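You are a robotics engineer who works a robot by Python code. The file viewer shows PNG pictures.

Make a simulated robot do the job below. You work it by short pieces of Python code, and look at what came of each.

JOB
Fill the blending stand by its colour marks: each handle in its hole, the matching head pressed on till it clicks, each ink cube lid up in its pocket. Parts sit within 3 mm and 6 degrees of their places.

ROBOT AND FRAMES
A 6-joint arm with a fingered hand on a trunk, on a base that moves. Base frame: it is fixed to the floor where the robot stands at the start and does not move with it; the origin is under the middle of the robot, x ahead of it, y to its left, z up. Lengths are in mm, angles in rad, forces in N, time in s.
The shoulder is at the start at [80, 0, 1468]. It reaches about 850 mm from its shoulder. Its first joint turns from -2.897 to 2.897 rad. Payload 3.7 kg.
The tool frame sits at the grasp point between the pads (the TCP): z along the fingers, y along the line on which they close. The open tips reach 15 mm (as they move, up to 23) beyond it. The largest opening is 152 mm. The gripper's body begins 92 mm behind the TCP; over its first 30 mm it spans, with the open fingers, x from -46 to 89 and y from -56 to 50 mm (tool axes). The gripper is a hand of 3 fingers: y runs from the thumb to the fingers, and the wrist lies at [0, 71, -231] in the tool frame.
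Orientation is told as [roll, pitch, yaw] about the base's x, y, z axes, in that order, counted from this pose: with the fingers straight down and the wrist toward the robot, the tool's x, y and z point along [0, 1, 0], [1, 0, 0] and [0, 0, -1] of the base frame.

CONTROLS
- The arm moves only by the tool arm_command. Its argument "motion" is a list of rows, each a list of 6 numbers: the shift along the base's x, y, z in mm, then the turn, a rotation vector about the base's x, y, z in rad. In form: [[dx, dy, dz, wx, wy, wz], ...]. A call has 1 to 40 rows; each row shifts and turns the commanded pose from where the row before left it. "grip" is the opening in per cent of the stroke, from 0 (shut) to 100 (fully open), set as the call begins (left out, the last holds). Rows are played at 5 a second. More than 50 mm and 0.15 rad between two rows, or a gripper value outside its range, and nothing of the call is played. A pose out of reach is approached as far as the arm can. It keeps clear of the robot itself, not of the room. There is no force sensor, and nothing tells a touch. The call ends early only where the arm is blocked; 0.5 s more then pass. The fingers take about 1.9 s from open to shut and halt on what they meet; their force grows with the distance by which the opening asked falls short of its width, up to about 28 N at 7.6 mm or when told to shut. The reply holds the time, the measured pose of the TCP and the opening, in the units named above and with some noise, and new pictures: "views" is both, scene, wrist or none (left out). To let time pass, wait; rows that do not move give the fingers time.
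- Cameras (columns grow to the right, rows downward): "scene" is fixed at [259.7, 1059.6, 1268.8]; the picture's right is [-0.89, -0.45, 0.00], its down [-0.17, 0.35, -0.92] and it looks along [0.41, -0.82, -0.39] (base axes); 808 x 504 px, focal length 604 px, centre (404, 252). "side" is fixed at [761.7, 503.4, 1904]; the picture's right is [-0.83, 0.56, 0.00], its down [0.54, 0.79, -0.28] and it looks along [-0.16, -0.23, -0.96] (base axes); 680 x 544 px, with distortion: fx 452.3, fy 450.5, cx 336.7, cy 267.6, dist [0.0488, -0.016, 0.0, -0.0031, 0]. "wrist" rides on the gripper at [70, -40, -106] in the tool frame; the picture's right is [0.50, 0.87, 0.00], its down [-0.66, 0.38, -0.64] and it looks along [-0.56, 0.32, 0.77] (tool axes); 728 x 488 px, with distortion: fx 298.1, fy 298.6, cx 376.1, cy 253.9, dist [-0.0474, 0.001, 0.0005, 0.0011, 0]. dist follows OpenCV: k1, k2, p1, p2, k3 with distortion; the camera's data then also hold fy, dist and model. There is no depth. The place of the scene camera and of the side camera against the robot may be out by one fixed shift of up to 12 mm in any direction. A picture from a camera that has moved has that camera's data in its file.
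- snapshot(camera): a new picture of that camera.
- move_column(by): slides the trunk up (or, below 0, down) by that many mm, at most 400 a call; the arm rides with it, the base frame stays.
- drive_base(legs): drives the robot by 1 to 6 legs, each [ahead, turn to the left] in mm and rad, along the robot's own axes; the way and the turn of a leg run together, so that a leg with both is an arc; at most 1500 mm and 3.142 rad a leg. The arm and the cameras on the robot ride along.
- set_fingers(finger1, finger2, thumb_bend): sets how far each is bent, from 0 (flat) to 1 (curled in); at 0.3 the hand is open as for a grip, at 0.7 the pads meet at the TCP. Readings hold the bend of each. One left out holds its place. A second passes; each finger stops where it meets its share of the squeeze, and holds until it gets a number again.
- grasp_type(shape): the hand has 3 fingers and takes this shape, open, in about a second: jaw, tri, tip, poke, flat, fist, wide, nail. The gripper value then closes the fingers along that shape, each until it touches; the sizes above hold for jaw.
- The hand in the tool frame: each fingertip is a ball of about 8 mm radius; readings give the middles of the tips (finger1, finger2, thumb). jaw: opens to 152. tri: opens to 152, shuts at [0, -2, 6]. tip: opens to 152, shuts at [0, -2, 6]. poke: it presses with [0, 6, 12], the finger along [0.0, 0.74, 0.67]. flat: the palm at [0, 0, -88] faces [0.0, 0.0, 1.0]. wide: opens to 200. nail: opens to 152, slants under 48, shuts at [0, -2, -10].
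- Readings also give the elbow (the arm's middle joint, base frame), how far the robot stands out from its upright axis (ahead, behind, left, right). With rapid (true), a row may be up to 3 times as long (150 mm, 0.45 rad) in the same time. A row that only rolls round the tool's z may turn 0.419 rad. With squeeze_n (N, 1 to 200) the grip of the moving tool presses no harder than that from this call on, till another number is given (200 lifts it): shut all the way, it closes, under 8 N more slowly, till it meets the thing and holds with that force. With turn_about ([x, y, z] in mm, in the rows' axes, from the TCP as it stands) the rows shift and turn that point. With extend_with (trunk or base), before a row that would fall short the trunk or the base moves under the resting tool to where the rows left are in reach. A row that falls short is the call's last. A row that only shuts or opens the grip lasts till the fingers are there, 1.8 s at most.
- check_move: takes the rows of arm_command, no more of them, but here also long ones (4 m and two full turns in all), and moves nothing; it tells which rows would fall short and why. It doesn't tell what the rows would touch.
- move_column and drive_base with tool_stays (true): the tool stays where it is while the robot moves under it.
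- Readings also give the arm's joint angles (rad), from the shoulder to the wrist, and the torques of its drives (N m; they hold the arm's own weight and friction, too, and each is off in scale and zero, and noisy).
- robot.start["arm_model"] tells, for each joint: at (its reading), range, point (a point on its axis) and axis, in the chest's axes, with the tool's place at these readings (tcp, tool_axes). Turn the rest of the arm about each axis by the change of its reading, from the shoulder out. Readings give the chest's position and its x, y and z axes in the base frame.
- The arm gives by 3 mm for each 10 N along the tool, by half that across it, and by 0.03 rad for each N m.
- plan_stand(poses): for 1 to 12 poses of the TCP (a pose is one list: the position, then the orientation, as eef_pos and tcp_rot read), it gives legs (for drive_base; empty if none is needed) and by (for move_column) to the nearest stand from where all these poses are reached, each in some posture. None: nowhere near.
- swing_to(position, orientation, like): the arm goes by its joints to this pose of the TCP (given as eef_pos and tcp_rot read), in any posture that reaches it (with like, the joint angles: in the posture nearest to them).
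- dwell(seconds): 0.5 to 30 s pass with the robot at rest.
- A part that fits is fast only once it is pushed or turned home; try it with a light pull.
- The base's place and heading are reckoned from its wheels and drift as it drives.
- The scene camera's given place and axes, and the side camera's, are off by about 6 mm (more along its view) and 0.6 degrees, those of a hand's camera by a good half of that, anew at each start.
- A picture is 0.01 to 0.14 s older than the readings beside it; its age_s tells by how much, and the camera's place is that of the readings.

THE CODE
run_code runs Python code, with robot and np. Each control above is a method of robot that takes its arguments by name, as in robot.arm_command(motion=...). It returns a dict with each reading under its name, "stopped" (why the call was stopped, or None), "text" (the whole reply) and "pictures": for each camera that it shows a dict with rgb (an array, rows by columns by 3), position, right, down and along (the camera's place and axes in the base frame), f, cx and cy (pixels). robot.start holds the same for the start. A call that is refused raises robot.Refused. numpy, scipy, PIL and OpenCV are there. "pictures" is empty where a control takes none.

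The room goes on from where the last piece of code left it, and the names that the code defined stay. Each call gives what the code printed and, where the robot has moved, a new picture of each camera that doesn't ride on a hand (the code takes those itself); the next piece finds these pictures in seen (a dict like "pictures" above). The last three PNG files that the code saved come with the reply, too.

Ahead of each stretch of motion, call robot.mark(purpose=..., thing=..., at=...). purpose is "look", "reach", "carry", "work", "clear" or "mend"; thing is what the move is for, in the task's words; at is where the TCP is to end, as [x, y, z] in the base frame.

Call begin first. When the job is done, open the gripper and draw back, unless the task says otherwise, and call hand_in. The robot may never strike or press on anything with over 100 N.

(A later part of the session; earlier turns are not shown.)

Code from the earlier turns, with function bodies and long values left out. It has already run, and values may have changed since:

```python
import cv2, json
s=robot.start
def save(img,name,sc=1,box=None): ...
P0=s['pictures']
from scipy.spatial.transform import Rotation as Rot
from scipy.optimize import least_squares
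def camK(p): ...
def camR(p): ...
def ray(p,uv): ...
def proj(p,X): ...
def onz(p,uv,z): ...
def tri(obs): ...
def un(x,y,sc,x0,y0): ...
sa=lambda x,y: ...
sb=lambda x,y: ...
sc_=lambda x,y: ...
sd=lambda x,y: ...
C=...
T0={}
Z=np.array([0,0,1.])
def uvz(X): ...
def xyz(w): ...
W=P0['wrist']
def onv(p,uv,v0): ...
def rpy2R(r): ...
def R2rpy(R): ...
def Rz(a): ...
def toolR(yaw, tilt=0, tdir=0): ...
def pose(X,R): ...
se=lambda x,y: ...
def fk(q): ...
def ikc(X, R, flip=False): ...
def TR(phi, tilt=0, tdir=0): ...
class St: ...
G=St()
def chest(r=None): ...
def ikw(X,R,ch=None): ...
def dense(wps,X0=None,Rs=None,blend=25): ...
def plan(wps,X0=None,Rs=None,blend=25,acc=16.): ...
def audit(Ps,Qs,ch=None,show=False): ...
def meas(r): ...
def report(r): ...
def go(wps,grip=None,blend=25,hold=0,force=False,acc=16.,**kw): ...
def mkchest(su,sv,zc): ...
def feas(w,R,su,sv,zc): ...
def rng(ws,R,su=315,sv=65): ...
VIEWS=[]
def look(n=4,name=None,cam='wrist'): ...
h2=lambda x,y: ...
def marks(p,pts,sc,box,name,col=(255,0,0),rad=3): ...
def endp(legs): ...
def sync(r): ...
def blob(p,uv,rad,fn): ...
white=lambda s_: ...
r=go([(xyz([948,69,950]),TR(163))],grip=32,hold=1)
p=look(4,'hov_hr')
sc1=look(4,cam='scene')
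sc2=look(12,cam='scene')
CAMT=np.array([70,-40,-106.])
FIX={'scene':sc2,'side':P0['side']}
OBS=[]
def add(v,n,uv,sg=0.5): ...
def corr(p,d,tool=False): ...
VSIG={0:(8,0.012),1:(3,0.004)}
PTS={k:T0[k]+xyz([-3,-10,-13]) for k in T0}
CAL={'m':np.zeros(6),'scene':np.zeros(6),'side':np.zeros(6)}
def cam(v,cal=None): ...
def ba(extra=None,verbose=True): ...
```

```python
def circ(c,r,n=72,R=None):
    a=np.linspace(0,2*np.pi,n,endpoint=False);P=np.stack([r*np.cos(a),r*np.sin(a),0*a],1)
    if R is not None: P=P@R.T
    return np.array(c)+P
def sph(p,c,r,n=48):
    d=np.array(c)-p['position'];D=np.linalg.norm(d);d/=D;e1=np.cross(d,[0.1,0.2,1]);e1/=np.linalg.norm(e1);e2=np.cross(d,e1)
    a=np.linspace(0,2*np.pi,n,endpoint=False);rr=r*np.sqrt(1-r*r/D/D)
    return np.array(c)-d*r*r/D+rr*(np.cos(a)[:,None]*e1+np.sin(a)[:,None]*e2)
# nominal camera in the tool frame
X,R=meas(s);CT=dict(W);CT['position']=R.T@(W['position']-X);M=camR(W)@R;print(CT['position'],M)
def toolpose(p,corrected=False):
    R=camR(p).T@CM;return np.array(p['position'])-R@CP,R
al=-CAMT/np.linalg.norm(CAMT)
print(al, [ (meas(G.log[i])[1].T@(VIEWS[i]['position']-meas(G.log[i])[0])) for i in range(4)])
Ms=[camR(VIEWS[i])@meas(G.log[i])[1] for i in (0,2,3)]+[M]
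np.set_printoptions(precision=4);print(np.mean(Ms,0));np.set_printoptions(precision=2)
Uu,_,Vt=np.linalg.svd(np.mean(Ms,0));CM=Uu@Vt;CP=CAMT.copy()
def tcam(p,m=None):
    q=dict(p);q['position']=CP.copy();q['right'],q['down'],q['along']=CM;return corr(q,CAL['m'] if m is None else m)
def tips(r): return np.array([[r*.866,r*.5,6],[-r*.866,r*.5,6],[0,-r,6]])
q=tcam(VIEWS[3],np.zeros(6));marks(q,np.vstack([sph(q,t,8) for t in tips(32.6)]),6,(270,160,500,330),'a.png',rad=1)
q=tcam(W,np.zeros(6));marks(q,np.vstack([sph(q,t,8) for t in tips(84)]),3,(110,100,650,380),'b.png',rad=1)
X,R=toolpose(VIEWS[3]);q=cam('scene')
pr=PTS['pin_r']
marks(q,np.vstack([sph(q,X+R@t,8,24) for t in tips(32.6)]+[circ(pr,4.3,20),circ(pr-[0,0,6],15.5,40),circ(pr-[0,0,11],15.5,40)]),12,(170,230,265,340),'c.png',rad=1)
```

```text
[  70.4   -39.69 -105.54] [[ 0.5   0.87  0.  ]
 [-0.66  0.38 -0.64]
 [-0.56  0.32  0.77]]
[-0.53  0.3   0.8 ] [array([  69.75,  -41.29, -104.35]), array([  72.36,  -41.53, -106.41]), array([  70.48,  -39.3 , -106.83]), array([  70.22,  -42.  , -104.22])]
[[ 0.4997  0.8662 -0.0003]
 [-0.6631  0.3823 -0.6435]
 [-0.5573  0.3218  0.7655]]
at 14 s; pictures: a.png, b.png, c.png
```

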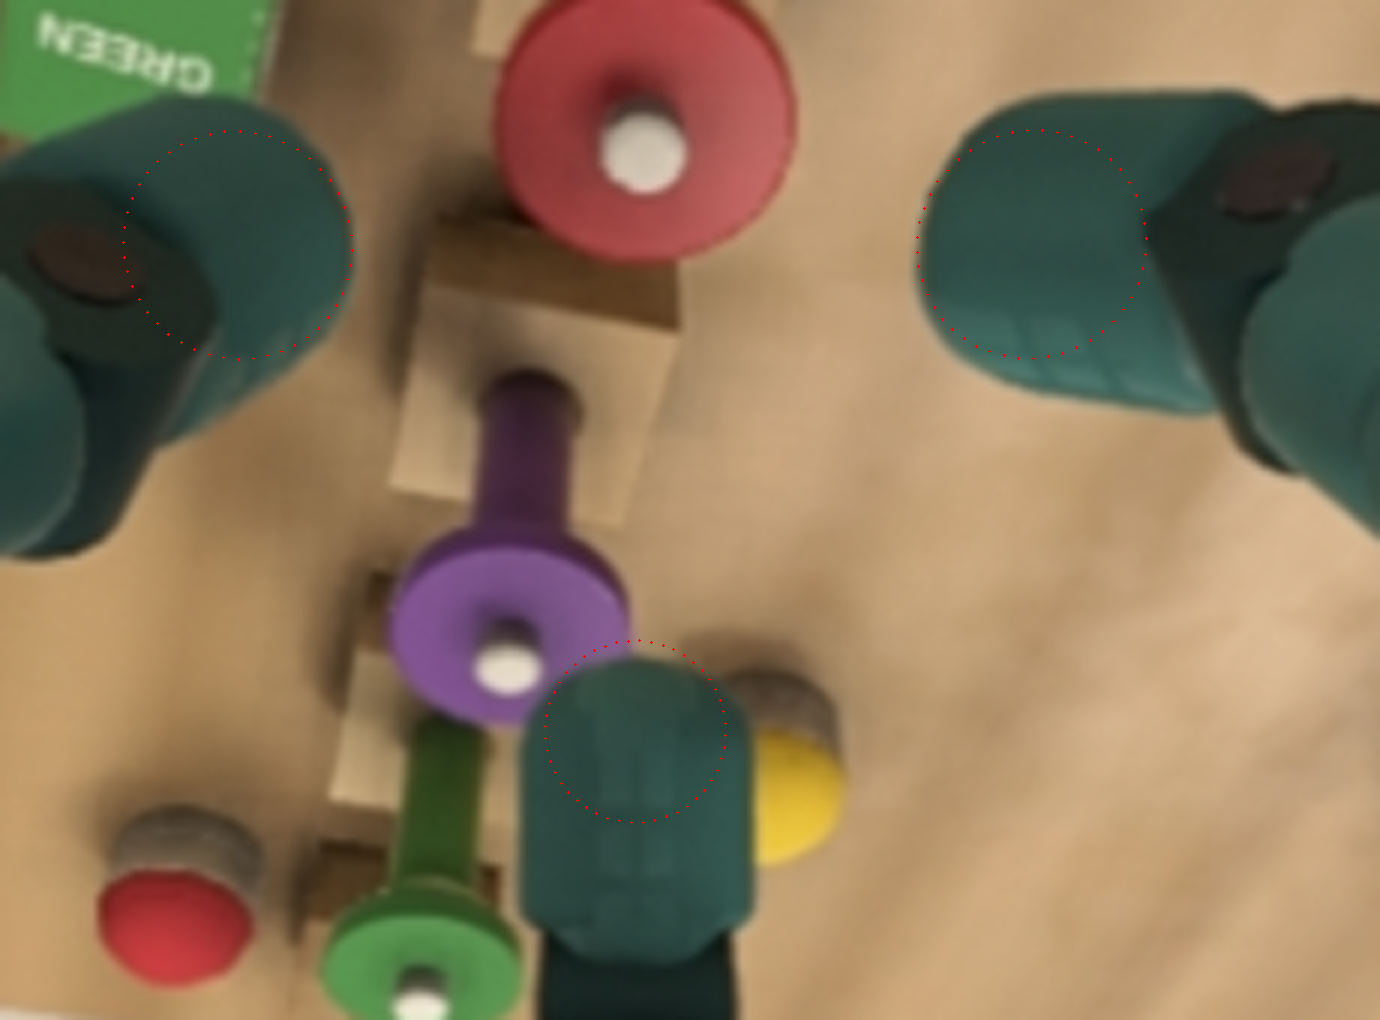

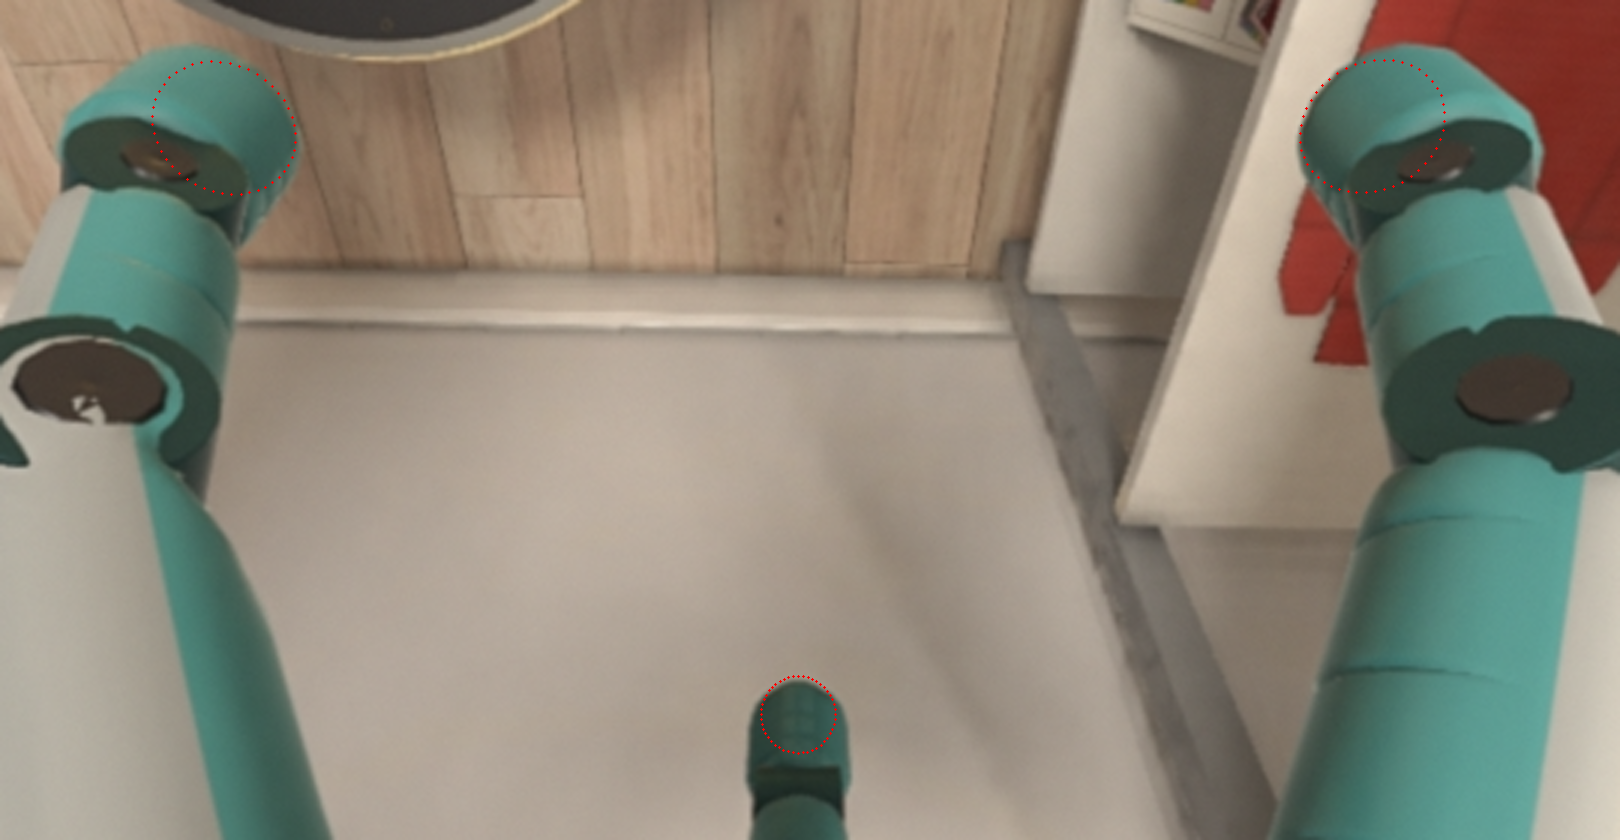

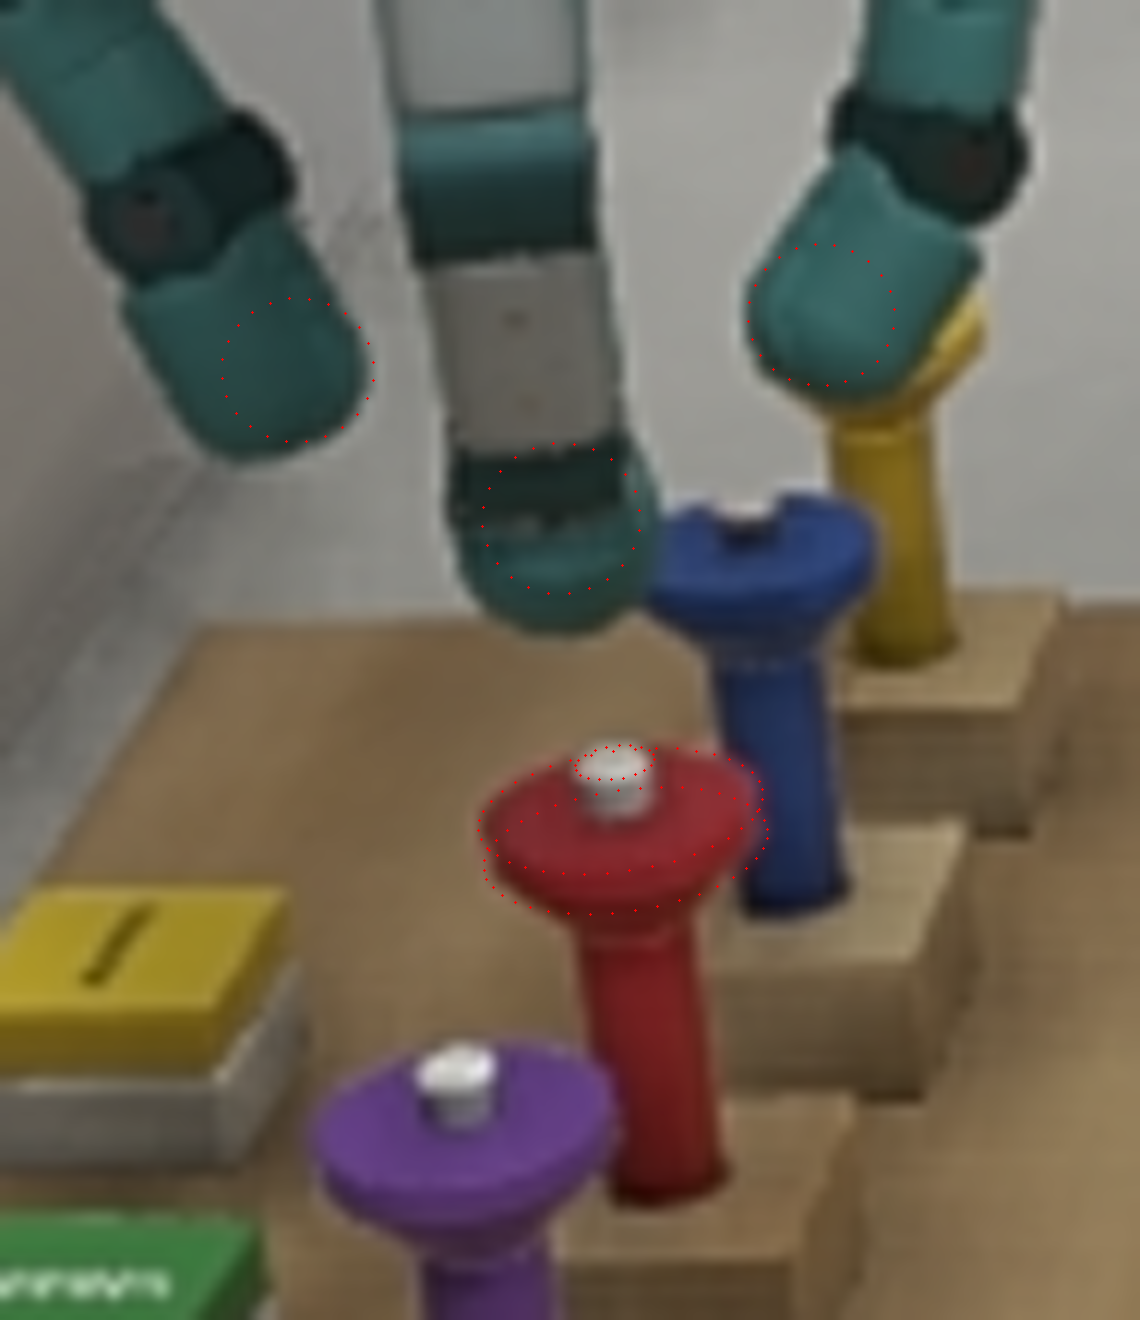

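```python
def actual(p=None):
    p=p or VIEWS[-1]; X,R=toolpose(p); return X,R
def offs(p=None):
    p=p or VIEWS[-1]; X,R=toolpose(p); Xc,Rc=p['cmd']; return X-Xc, Rot.from_matrix(R@Rc.T).as_rotvec()
o,w=offs();print(uvz(o),np.degrees(w))
tgt=PTS['pin_r']+[0,0,-2.2]
r=go([(tgt-o,None,25)],hold=1)
p=look(4,'at_hr');o,w=offs();print(uvz(o),np.degrees(w),uvz(actual()[0]))
sc1=look(8,cam='scene')
q=tcam(p);a=marks(q,np.vstack([circ([0,0,3.8],15.2,60),circ([0,0,-2.2],4.2,20)]),6,(270,120,490,330),'a.png',rad=1)
save(sc1['rgb'],'b.png',12,(180,260,275,340))
```

```text
[ 0.29 -1.14 -0.94] [0.07 0.09 0.07]
t 14.8 stop None uvz [946.96  67.09 898.1 ] err [-0.63 -1.18  1.51] rot err [0.21 0.1  0.05] gap 48.8 chest z 1294.2
[ 0.48 -0.35 -0.34] [0.12 0.02 0.01] [948.07  67.92 896.25]
at 15 s; pictures: scene, side, a.png, b.png
```

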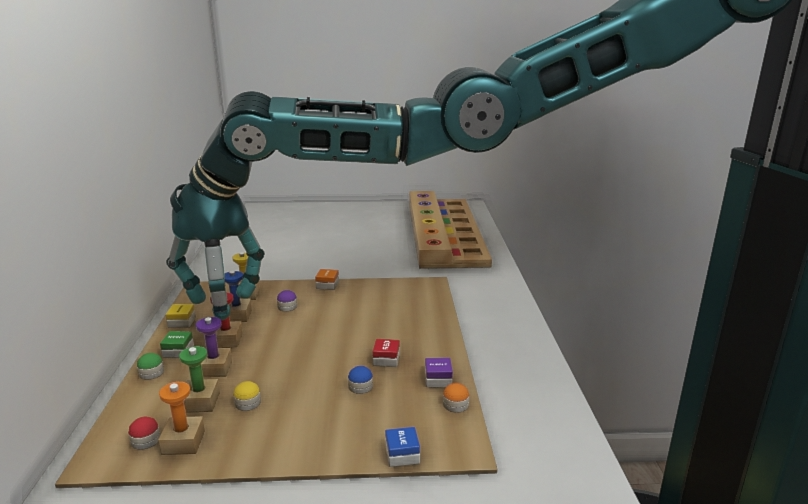

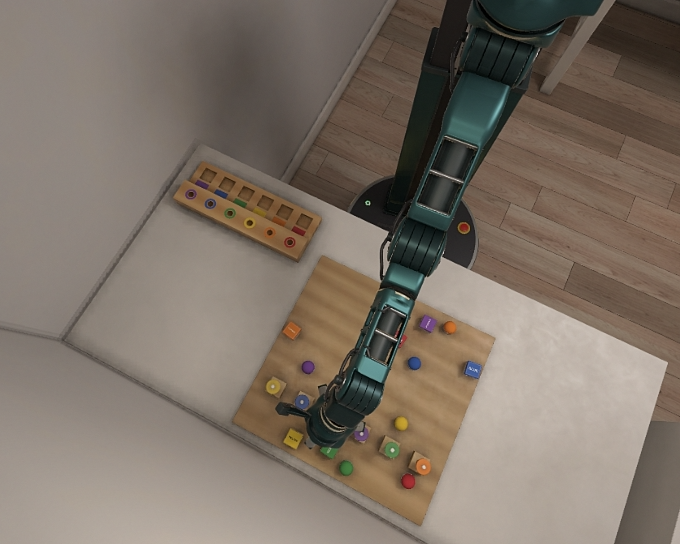

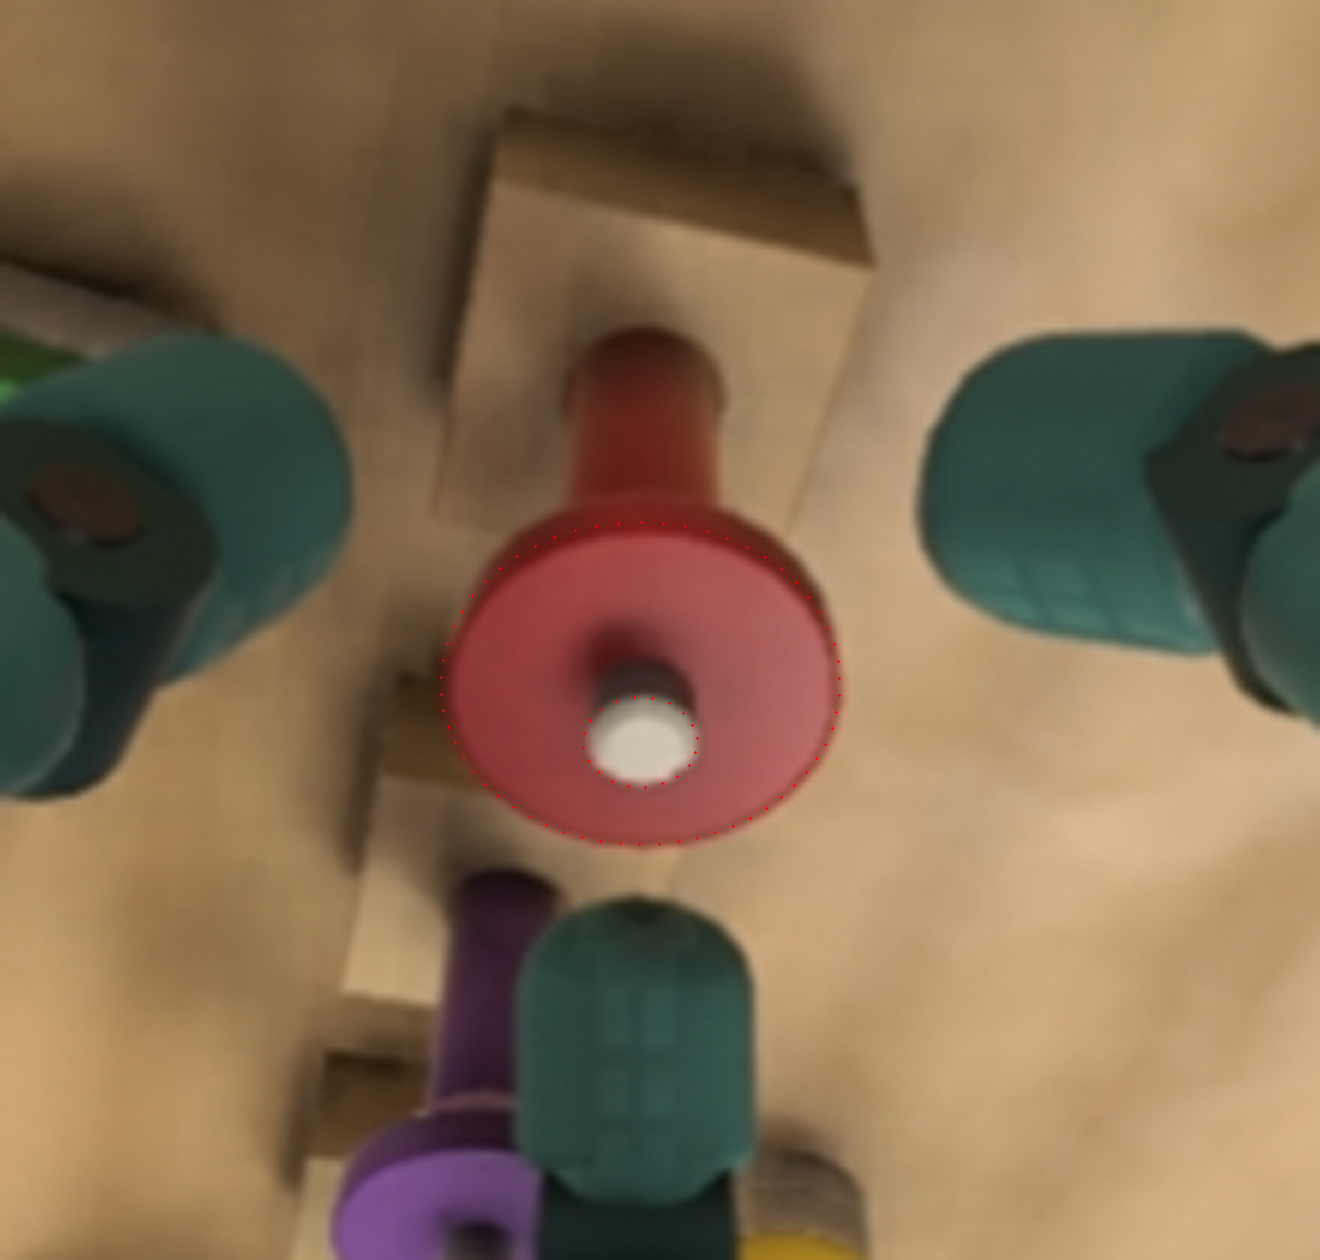

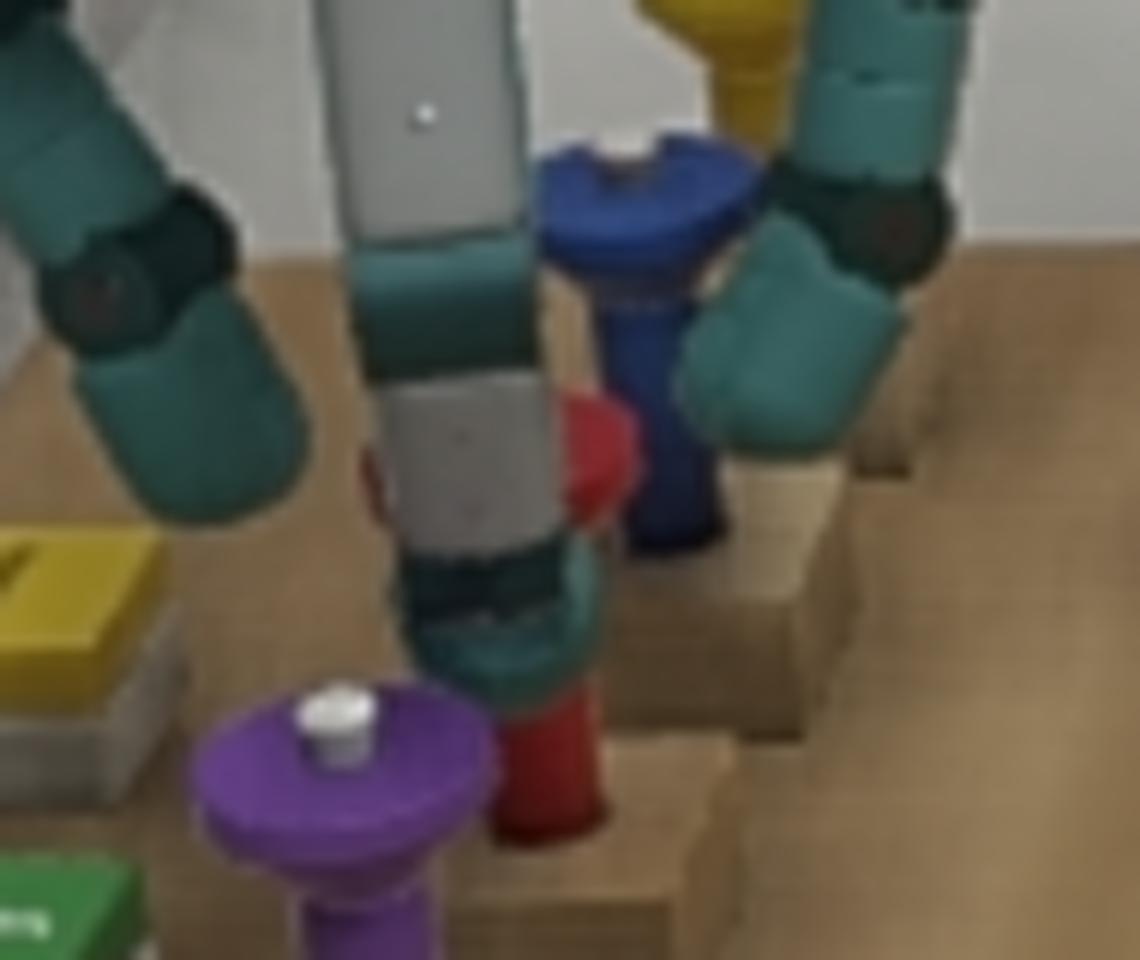

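```python
def grip(g,n=1,**kw):
    r=robot.arm_command(motion=[[0]*6]*n,grip=float(g),**kw);G.last=r;G.log.append(r);report(r);print(r['fingertips'],r['bend'])
    if r['stopped']: print(r['text'])
    return r
r=grip(0,squeeze_n=14)
p=look(4,'grip_hr');o,w=offs();print(uvz(o),np.degrees(w),uvz(actual()[0]))
sc1=look(8,cam='scene')
q=tcam(p);a=marks(q,np.vstack([circ([0,0,3.8],15.,60),circ([0,0,-2.2],4.2,20)]),6,(270,120,490,330),'a.png',rad=1)
save(sc1['rgb'],'b.png',12,(180,260,275,340))
```

```text
t 16.5 stop None uvz [946.79  67.19 898.1 ] err [-0.81 -1.09  1.51] rot err [0.1  0.08 0.05] gap 26.9 chest z 1294.2
[[18.0, 10.7, 5.9], [-17.2, 10.0, 5.3], [-0.2, -19.4, 5.0]] [0.64, 0.64, 0.63]
[ 0.31 -0.29 -0.37] [0.11 0.01 0.01] [947.91  67.99 896.23]
at 17 s; pictures: scene, side, a.png, b.png
```

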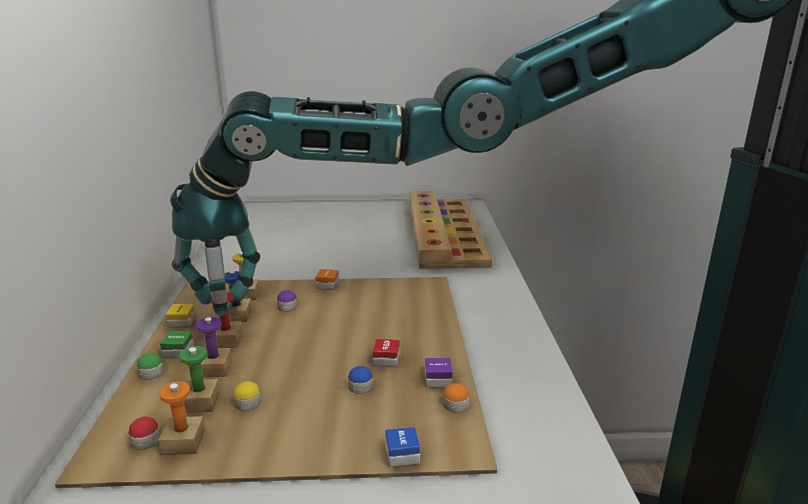

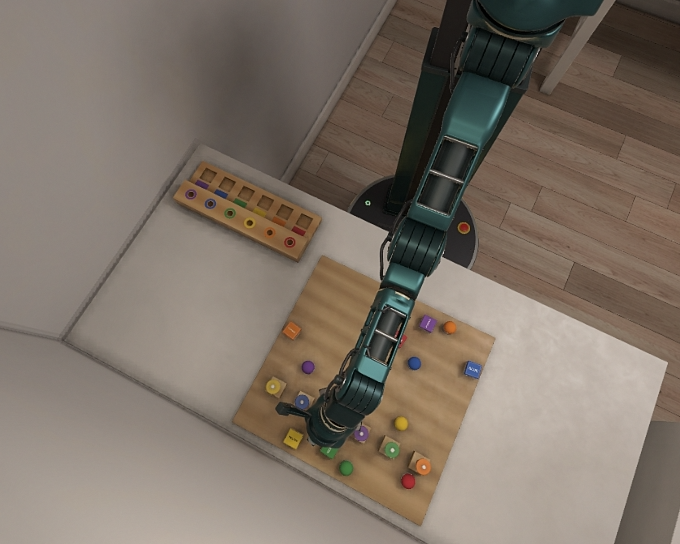

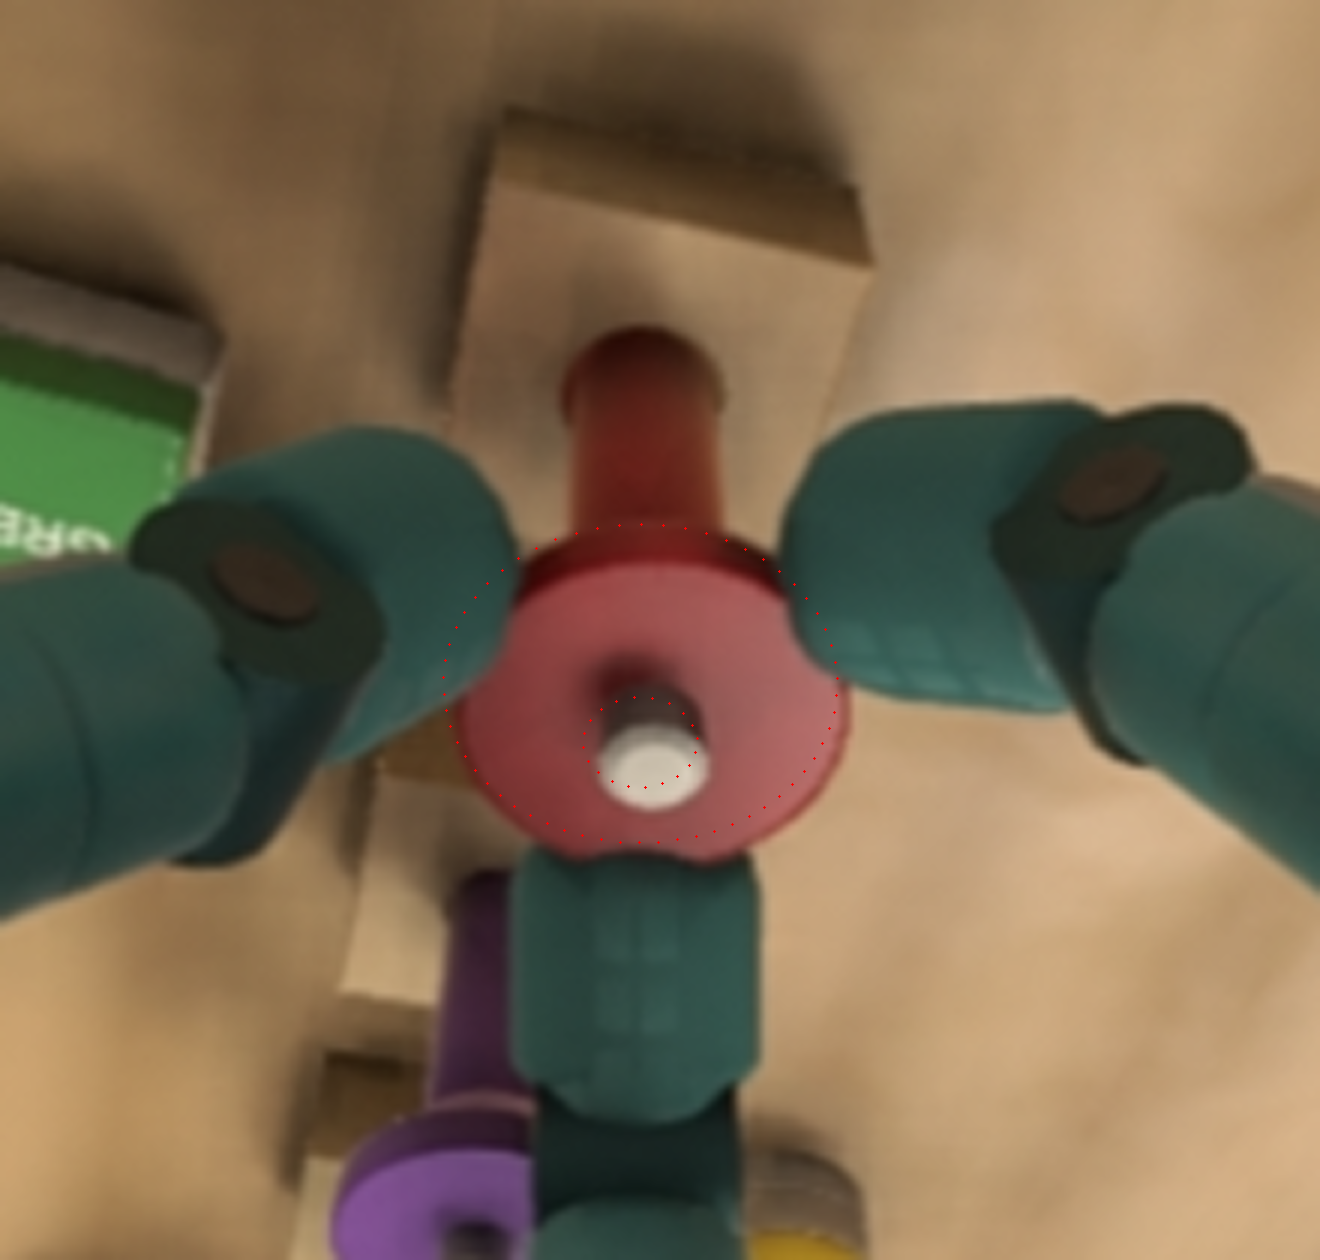

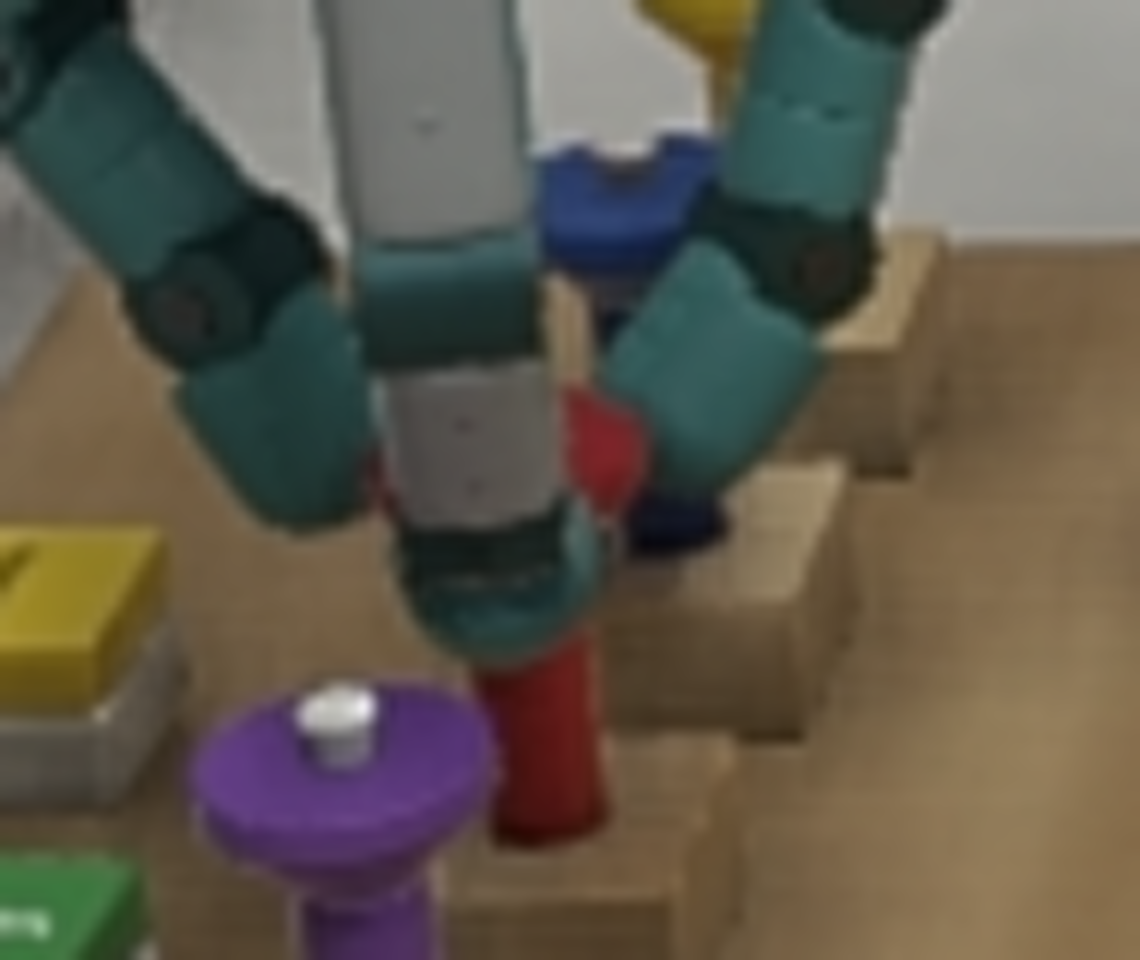

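```python
h=uvz(PTS['hole_r']);g=uvz(G.X)
wps=[(xyz([g[0],g[1],g[2]+42]),None,22),(xyz([g[0]-45,g[1]-25,962]),TR(158)),(xyz([700,-160,958]),TR(120)),(xyz([h[0],h[1],945]),TR(110))]
rows,Ps,Qs=plan(wps,blend=20);print(len(rows),audit(Ps,Qs))
print([uvz(x) for x in Ps[:6]])
robot.mark(purpose='carry',thing='red handle',at=xyz([h[0],h[1],900]).tolist())
r=go(wps,blend=20,hold=1)
print(r['fingertips'])
p=look(6,'hov_hole_r');o,w=offs();print(uvz(o),np.degrees(w),uvz(actual()[0]))
sc1=look(12,cam='scene')
save(p['rgb'],'a.png',2)
save(p['rgb'],'b.png',6,(270,100,490,310))
save(sc1['rgb'],'c.png',10,(385,170,495,275))
```

```text
14 ([], 161, array([ 0.76,  0.4 ,  0.  ,  2.06, -0.41, -1.85, -2.74]))
[array([947.59,  68.27, 896.59]), array([947.59,  68.27, 904.59]), array([947.59,  68.27, 924.59]), array([937.14,  62.47, 943.29]), array([909.45,  46.54, 957.79]), array([876.87,  17.47, 961.49])]
t 19.9 stop None uvz [ 632.62 -206.23  944.6 ] err [ 0.61 -0.08 -0.4 ] rot err [-0.16 -0.01  0.16] gap 26.9 chest z 1294.2
[[18.0, 10.7, 5.9], [-17.2, 10.0, 5.3], [-0.2, -19.4, 5.0]]
[-1.12 -0.37 -0.72] [-0.08  0.03  0.07] [ 630.89 -206.52  944.28]
at 20 s; pictures: scene, side, a.png, b.png, c.png
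```

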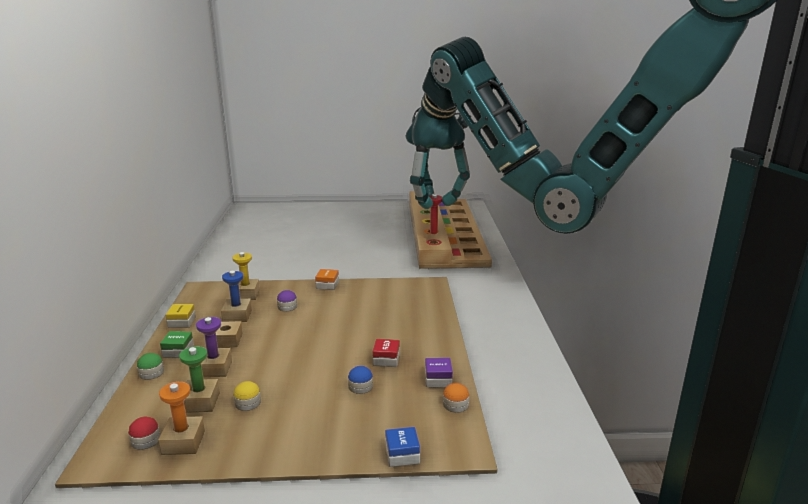

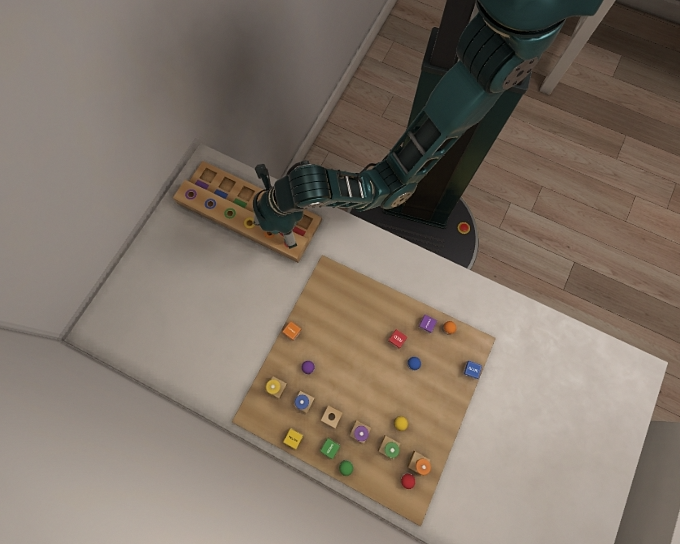

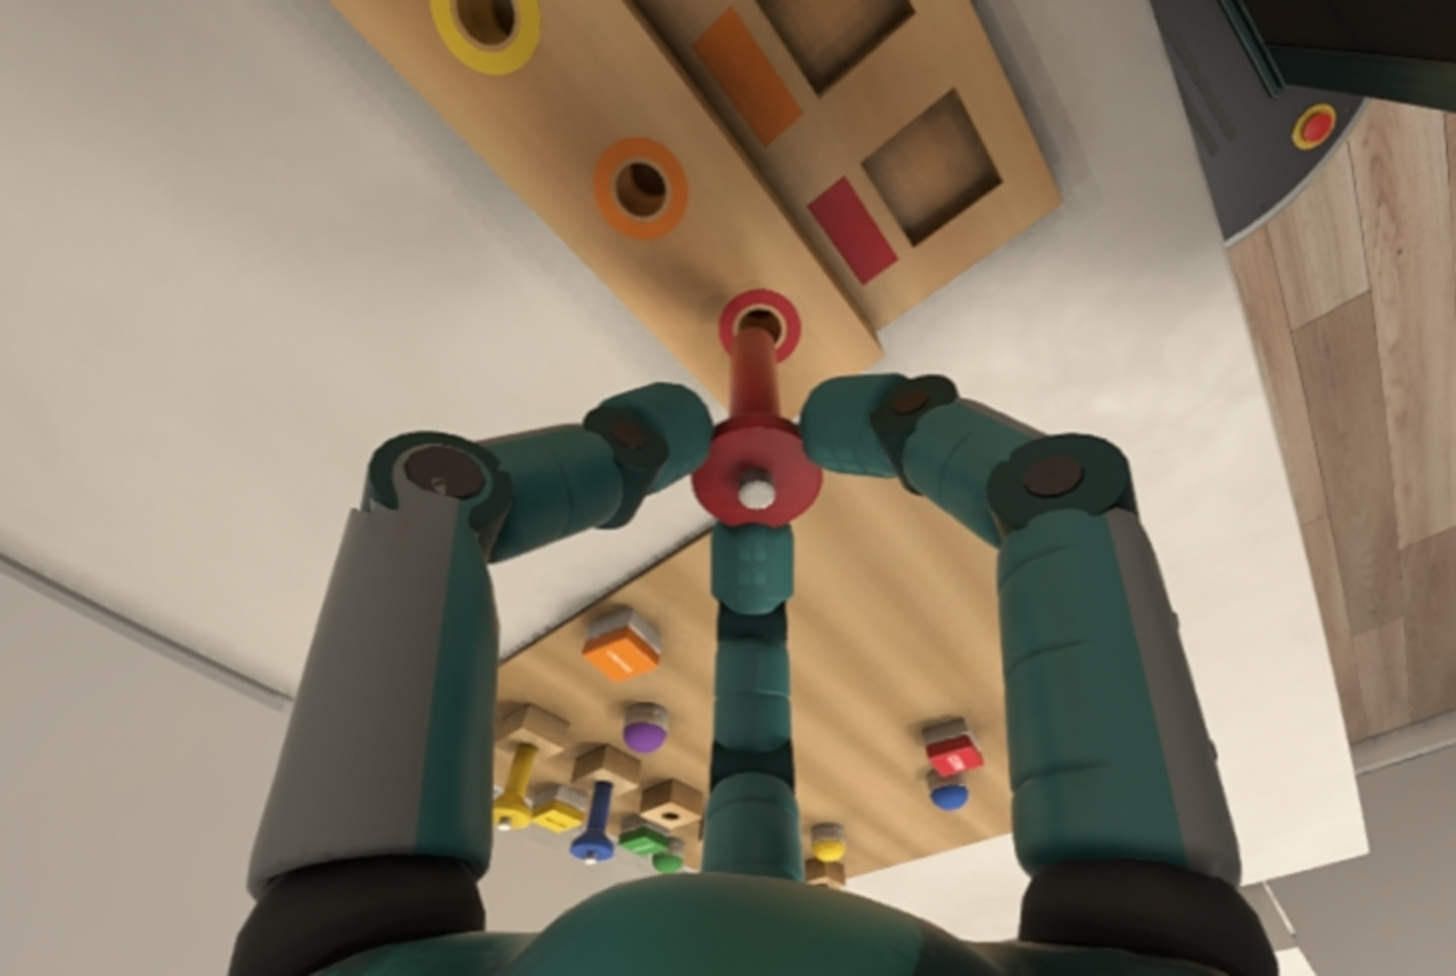

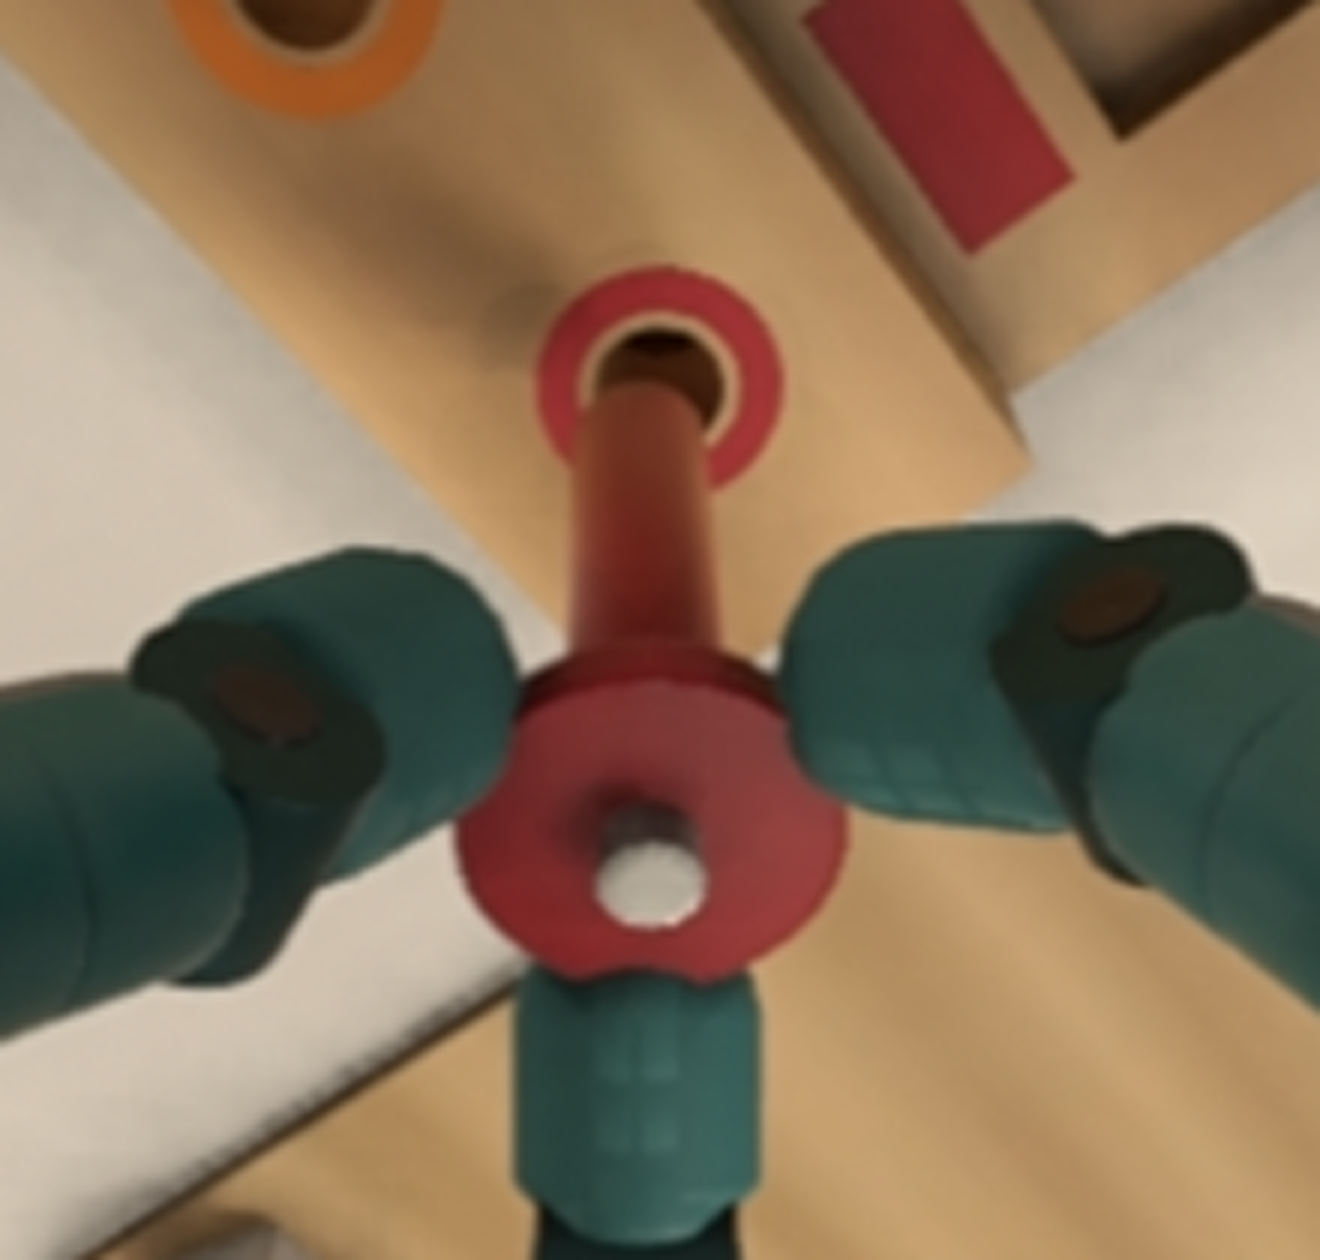

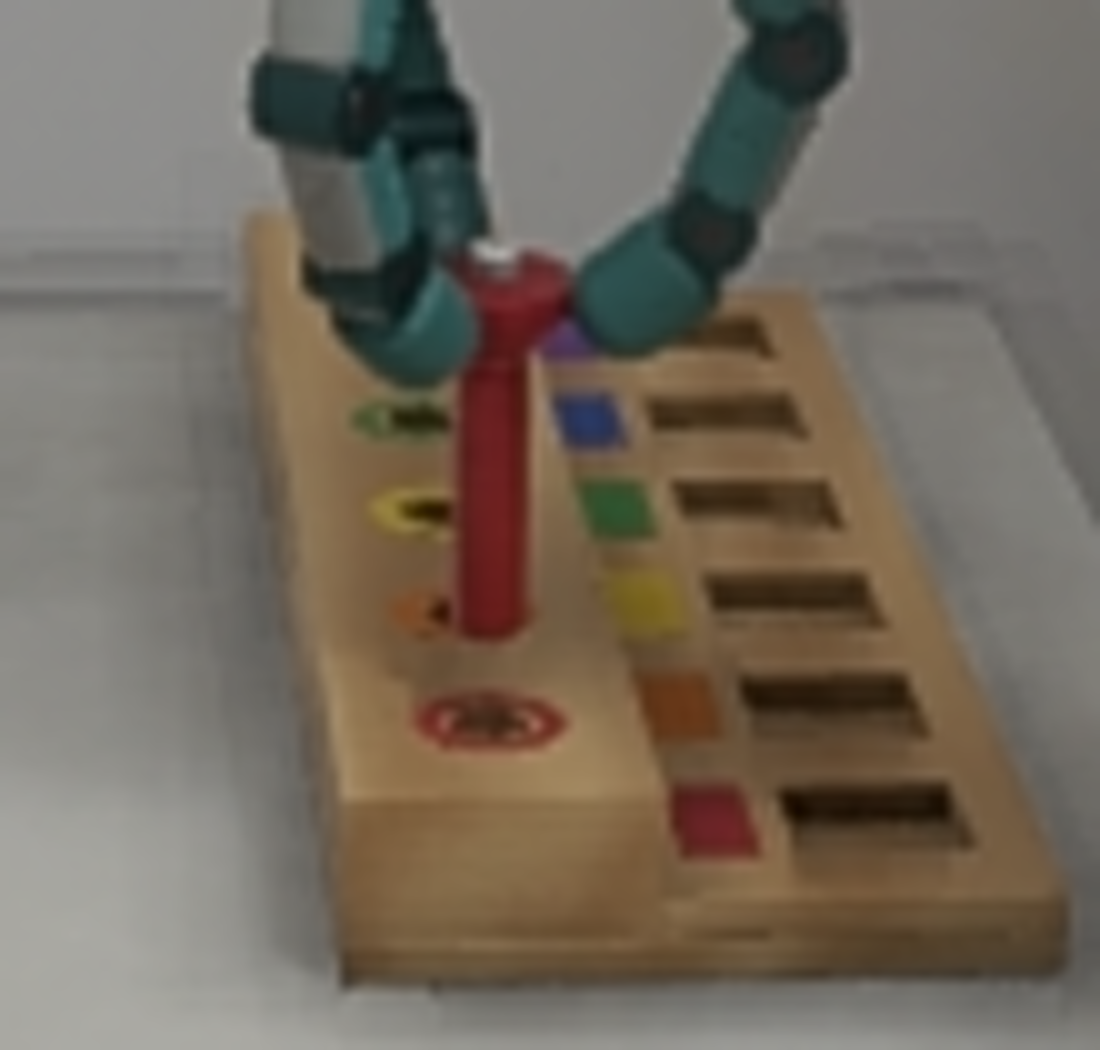

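```python
from scipy.ndimage import map_coordinates, gaussian_filter1d
def find_edges(img,uv,nr,half=3.,minstr=4.):
    t=np.arange(-half-1.5,half+1.51,0.25);tg=np.stack([-nr[:,1],nr[:,0]],1);prof=0
    for k in(-.6,0,.6):
        P=uv[:,None,:]+t[None,:,None]*nr[:,None,:]+k*tg[:,None,:]
        prof=prof+np.stack([map_coordinates(img[...,c],[P[...,1],P[...,0]],order=1,mode='nearest') for c in range(img.shape[2])],-1)/3
    g=np.linalg.norm(gaussian_filter1d(prof,2.4,axis=1,order=1,mode='nearest'),axis=2)*4
    w=g*np.exp(-.5*(t/(half*1.1))**2);w[:,np.abs(t)>half]=0
    loc=np.zeros_like(g,bool);loc[:,1:-1]=(g[:,1:-1]>=g[:,:-2])&(g[:,1:-1]>=g[:,2:]);w=w*loc
    i=np.clip(w.argmax(1),1,len(t)-2);k=np.arange(len(uv));a,b,c=g[k,i-1],g[k,i],g[k,i+1]
    d=t[i]+0.25*np.clip(0.5*(a-c)/np.minimum(a-2*b+c,-1e-9),-1,1)
    H,Wd=img.shape[:2]
    ok=(w.max(1)>0)&(b>minstr)&(uv[:,0]>3)&(uv[:,0]<Wd-4)&(uv[:,1]>3)&(uv[:,1]<H-4)
    return uv+d[:,None]*nr,ok
def frame(ax,c,campos):
    ax=ax/np.linalg.norm(ax);e1=campos-c;e1=e1-ax*(e1@ax);D=np.linalg.norm(e1);e1/=D;return ax,e1,np.cross(ax,e1),D
def arc(c,ax,r,campos,a0,a1,n):
    # angles from the direction toward the camera; returns points and tangents
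    ax,e1,e2,D=frame(ax,c,campos);a=np.radians(np.linspace(a0,a1,n))[:,None]
    return c+r*(np.cos(a)*e1+np.sin(a)*e2),-np.sin(a)*e1+np.cos(a)*e2
def sides(c,ax,r,campos,s0,s1,n,which=(1,-1)):
    ax,e1,e2,D=frame(ax,c,campos);ca=r/D;sa_=np.sqrt(1-ca*ca);s_=np.linspace(s0,s1,n)[:,None]
    P=np.vstack([c+s_*ax+r*(ca*e1+k*sa_*e2) for k in which]);return P,np.tile(ax,(len(P),1))
def seg(a,b,n,m=.12):
    t=np.linspace(m,1-m,n)[:,None];d=(b-a)/np.linalg.norm(b-a);return a+t*(b-a),np.tile(d,(n,1))
def cat(L): return np.vstack([l[0] for l in L]),np.vstack([l[1] for l in L])
def fingermask(p):
    im=cv2.GaussianBlur(p['rgb'],(0,0),.7).astype(float);r_,g_,b_=im[...,0],im[...,1],im[...,2]
    m=((g_>r_*1.12)&(b_>r_*1.02)&(b_>.74*g_)&(b_<1.08*g_)).astype(np.uint8)
    m=cv2.morphologyEx(m,cv2.MORPH_OPEN,np.ones((5,5),np.uint8));return cv2.dilate(m,np.ones((7,7),np.uint8))>0
def efit(model,x0,cams,prior=None,halves=(4,2.5,1.5,1.2),mask=True,sig=.3,minstr=4.):
    # model(x,i,cam)->(points,tangents)
    x=np.array(x0,float);imgs=[c['rgb'].astype(np.float32) for c in cams];masks=[fingermask(c) if mask else None for c in cams]
    for half in halves:
        M=[]
        for i,c in enumerate(cams):
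            P,Tn=model(x,i,c);uv=proj(c,P);t2=proj(c,P+.05*Tn)-uv;t2/=np.linalg.norm(t2,axis=1)[:,None];nr=np.stack([t2[:,1],-t2[:,0]],1)
            e,ok=find_edges(imgs[i],uv,nr,half,minstr)
            if mask:
                ii=np.clip(uv.round().astype(int),0,[imgs[i].shape[1]-1,imgs[i].shape[0]-1]);ok&=~masks[i][ii[:,1],ii[:,0]]
            M.append((e,nr,ok))
        def res(x):
            out=[(((proj(c,model(x,i,c)[0])-M[i][0])*M[i][1]).sum(1))[M[i][2]]/sig for i,c in enumerate(cams)]
            if prior: out.append(prior(x))
            return np.concatenate(out)
        sol=least_squares(res,x,loss='cauchy',f_scale=1.5 if half<3 else 4);x=sol.x
    n=sum(m[2].sum() for m in M)
    efit.M=M;efit.rms=float(np.median(np.abs(sol.fun[:n]))*sig*1.48);efit.n=n
    try: efit.sd=np.sqrt(np.diag(np.linalg.inv(sol.jac.T@sol.jac)))
    except: efit.sd=None
    return x
def overlay(c,P,sc,box=None,name=None,edges=None,pad=15):
    uv=proj(c,P)
    if box is None: box=(max(0,int(uv[:,0].min())-pad),max(0,int(uv[:,1].min())-pad),min(c['rgb'].shape[1],int(uv[:,0].max())+pad),min(c['rgb'].shape[0],int(uv[:,1].max())+pad))
    img=marks(c,P,sc,box,None,col=(0,255,255),rad=1)
    if name: save(img,name)
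    return img
def hcat(ims,name):
    H=max(i.shape[0] for i in ims);save(np.hstack([np.pad(i,((0,H-i.shape[0]),(0,6),(0,0))) for i in ims]),name)
def ring_model(z,R1=None):
    def m(x,i,c):
        C_=np.array([x[0],x[1],z]);return cat([arc(C_,Z,x[2],c['position'],0,354,60),arc(C_,Z,x[3],c['position'],0,350,36)])
    return m
iv=len(VIEWS)-1;c=cam(iv);ims=[]
for k,px in [('hole_r',(760,328)),('hole_o',(641,188)),('hole_y',(486,18))]:
    X=onz(c,h2(*px),856.4);m=ring_model(856.4)
    if k=='hole_r':
        m=lambda x,i,c:cat([arc(np.array([x[0],x[1],856.4]),Z,x[2],c['position'],-130,130,60),arc(np.array([x[0],x[1],856.4]),Z,x[3],c['position'],-90,90,36)])
    x=efit(m,[X[0],X[1],14,7.4],[c],halves=(2,1.5,1.2));print(k,uvz([x[0],x[1],856.4]),x[2:],efit.rms,efit.n,uvz(PTS[k]))
    add(iv,k,proj(c,[x[0],x[1],856.4])[0],.2);ims.append(overlay(c,m(x,0,c)[0],7))
hcat(ims,'a.png')
```

```text
hole_r [ 630.67 -203.53  856.4 ] [14.04  7.28] 0.06350177132093272 96 [ 632.01 -206.15  856.39]
hole_o [ 630.14 -260.05  856.4 ] [14.07  7.36] 0.08504394528102563 96 [ 631.65 -262.45  856.38]
hole_y [ 629.61 -316.56  856.4 ] [14.14  9.02] 0.05315808478283894 48 [ 631.42 -318.63  856.39]
at 20 s; pictures: a.png
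```

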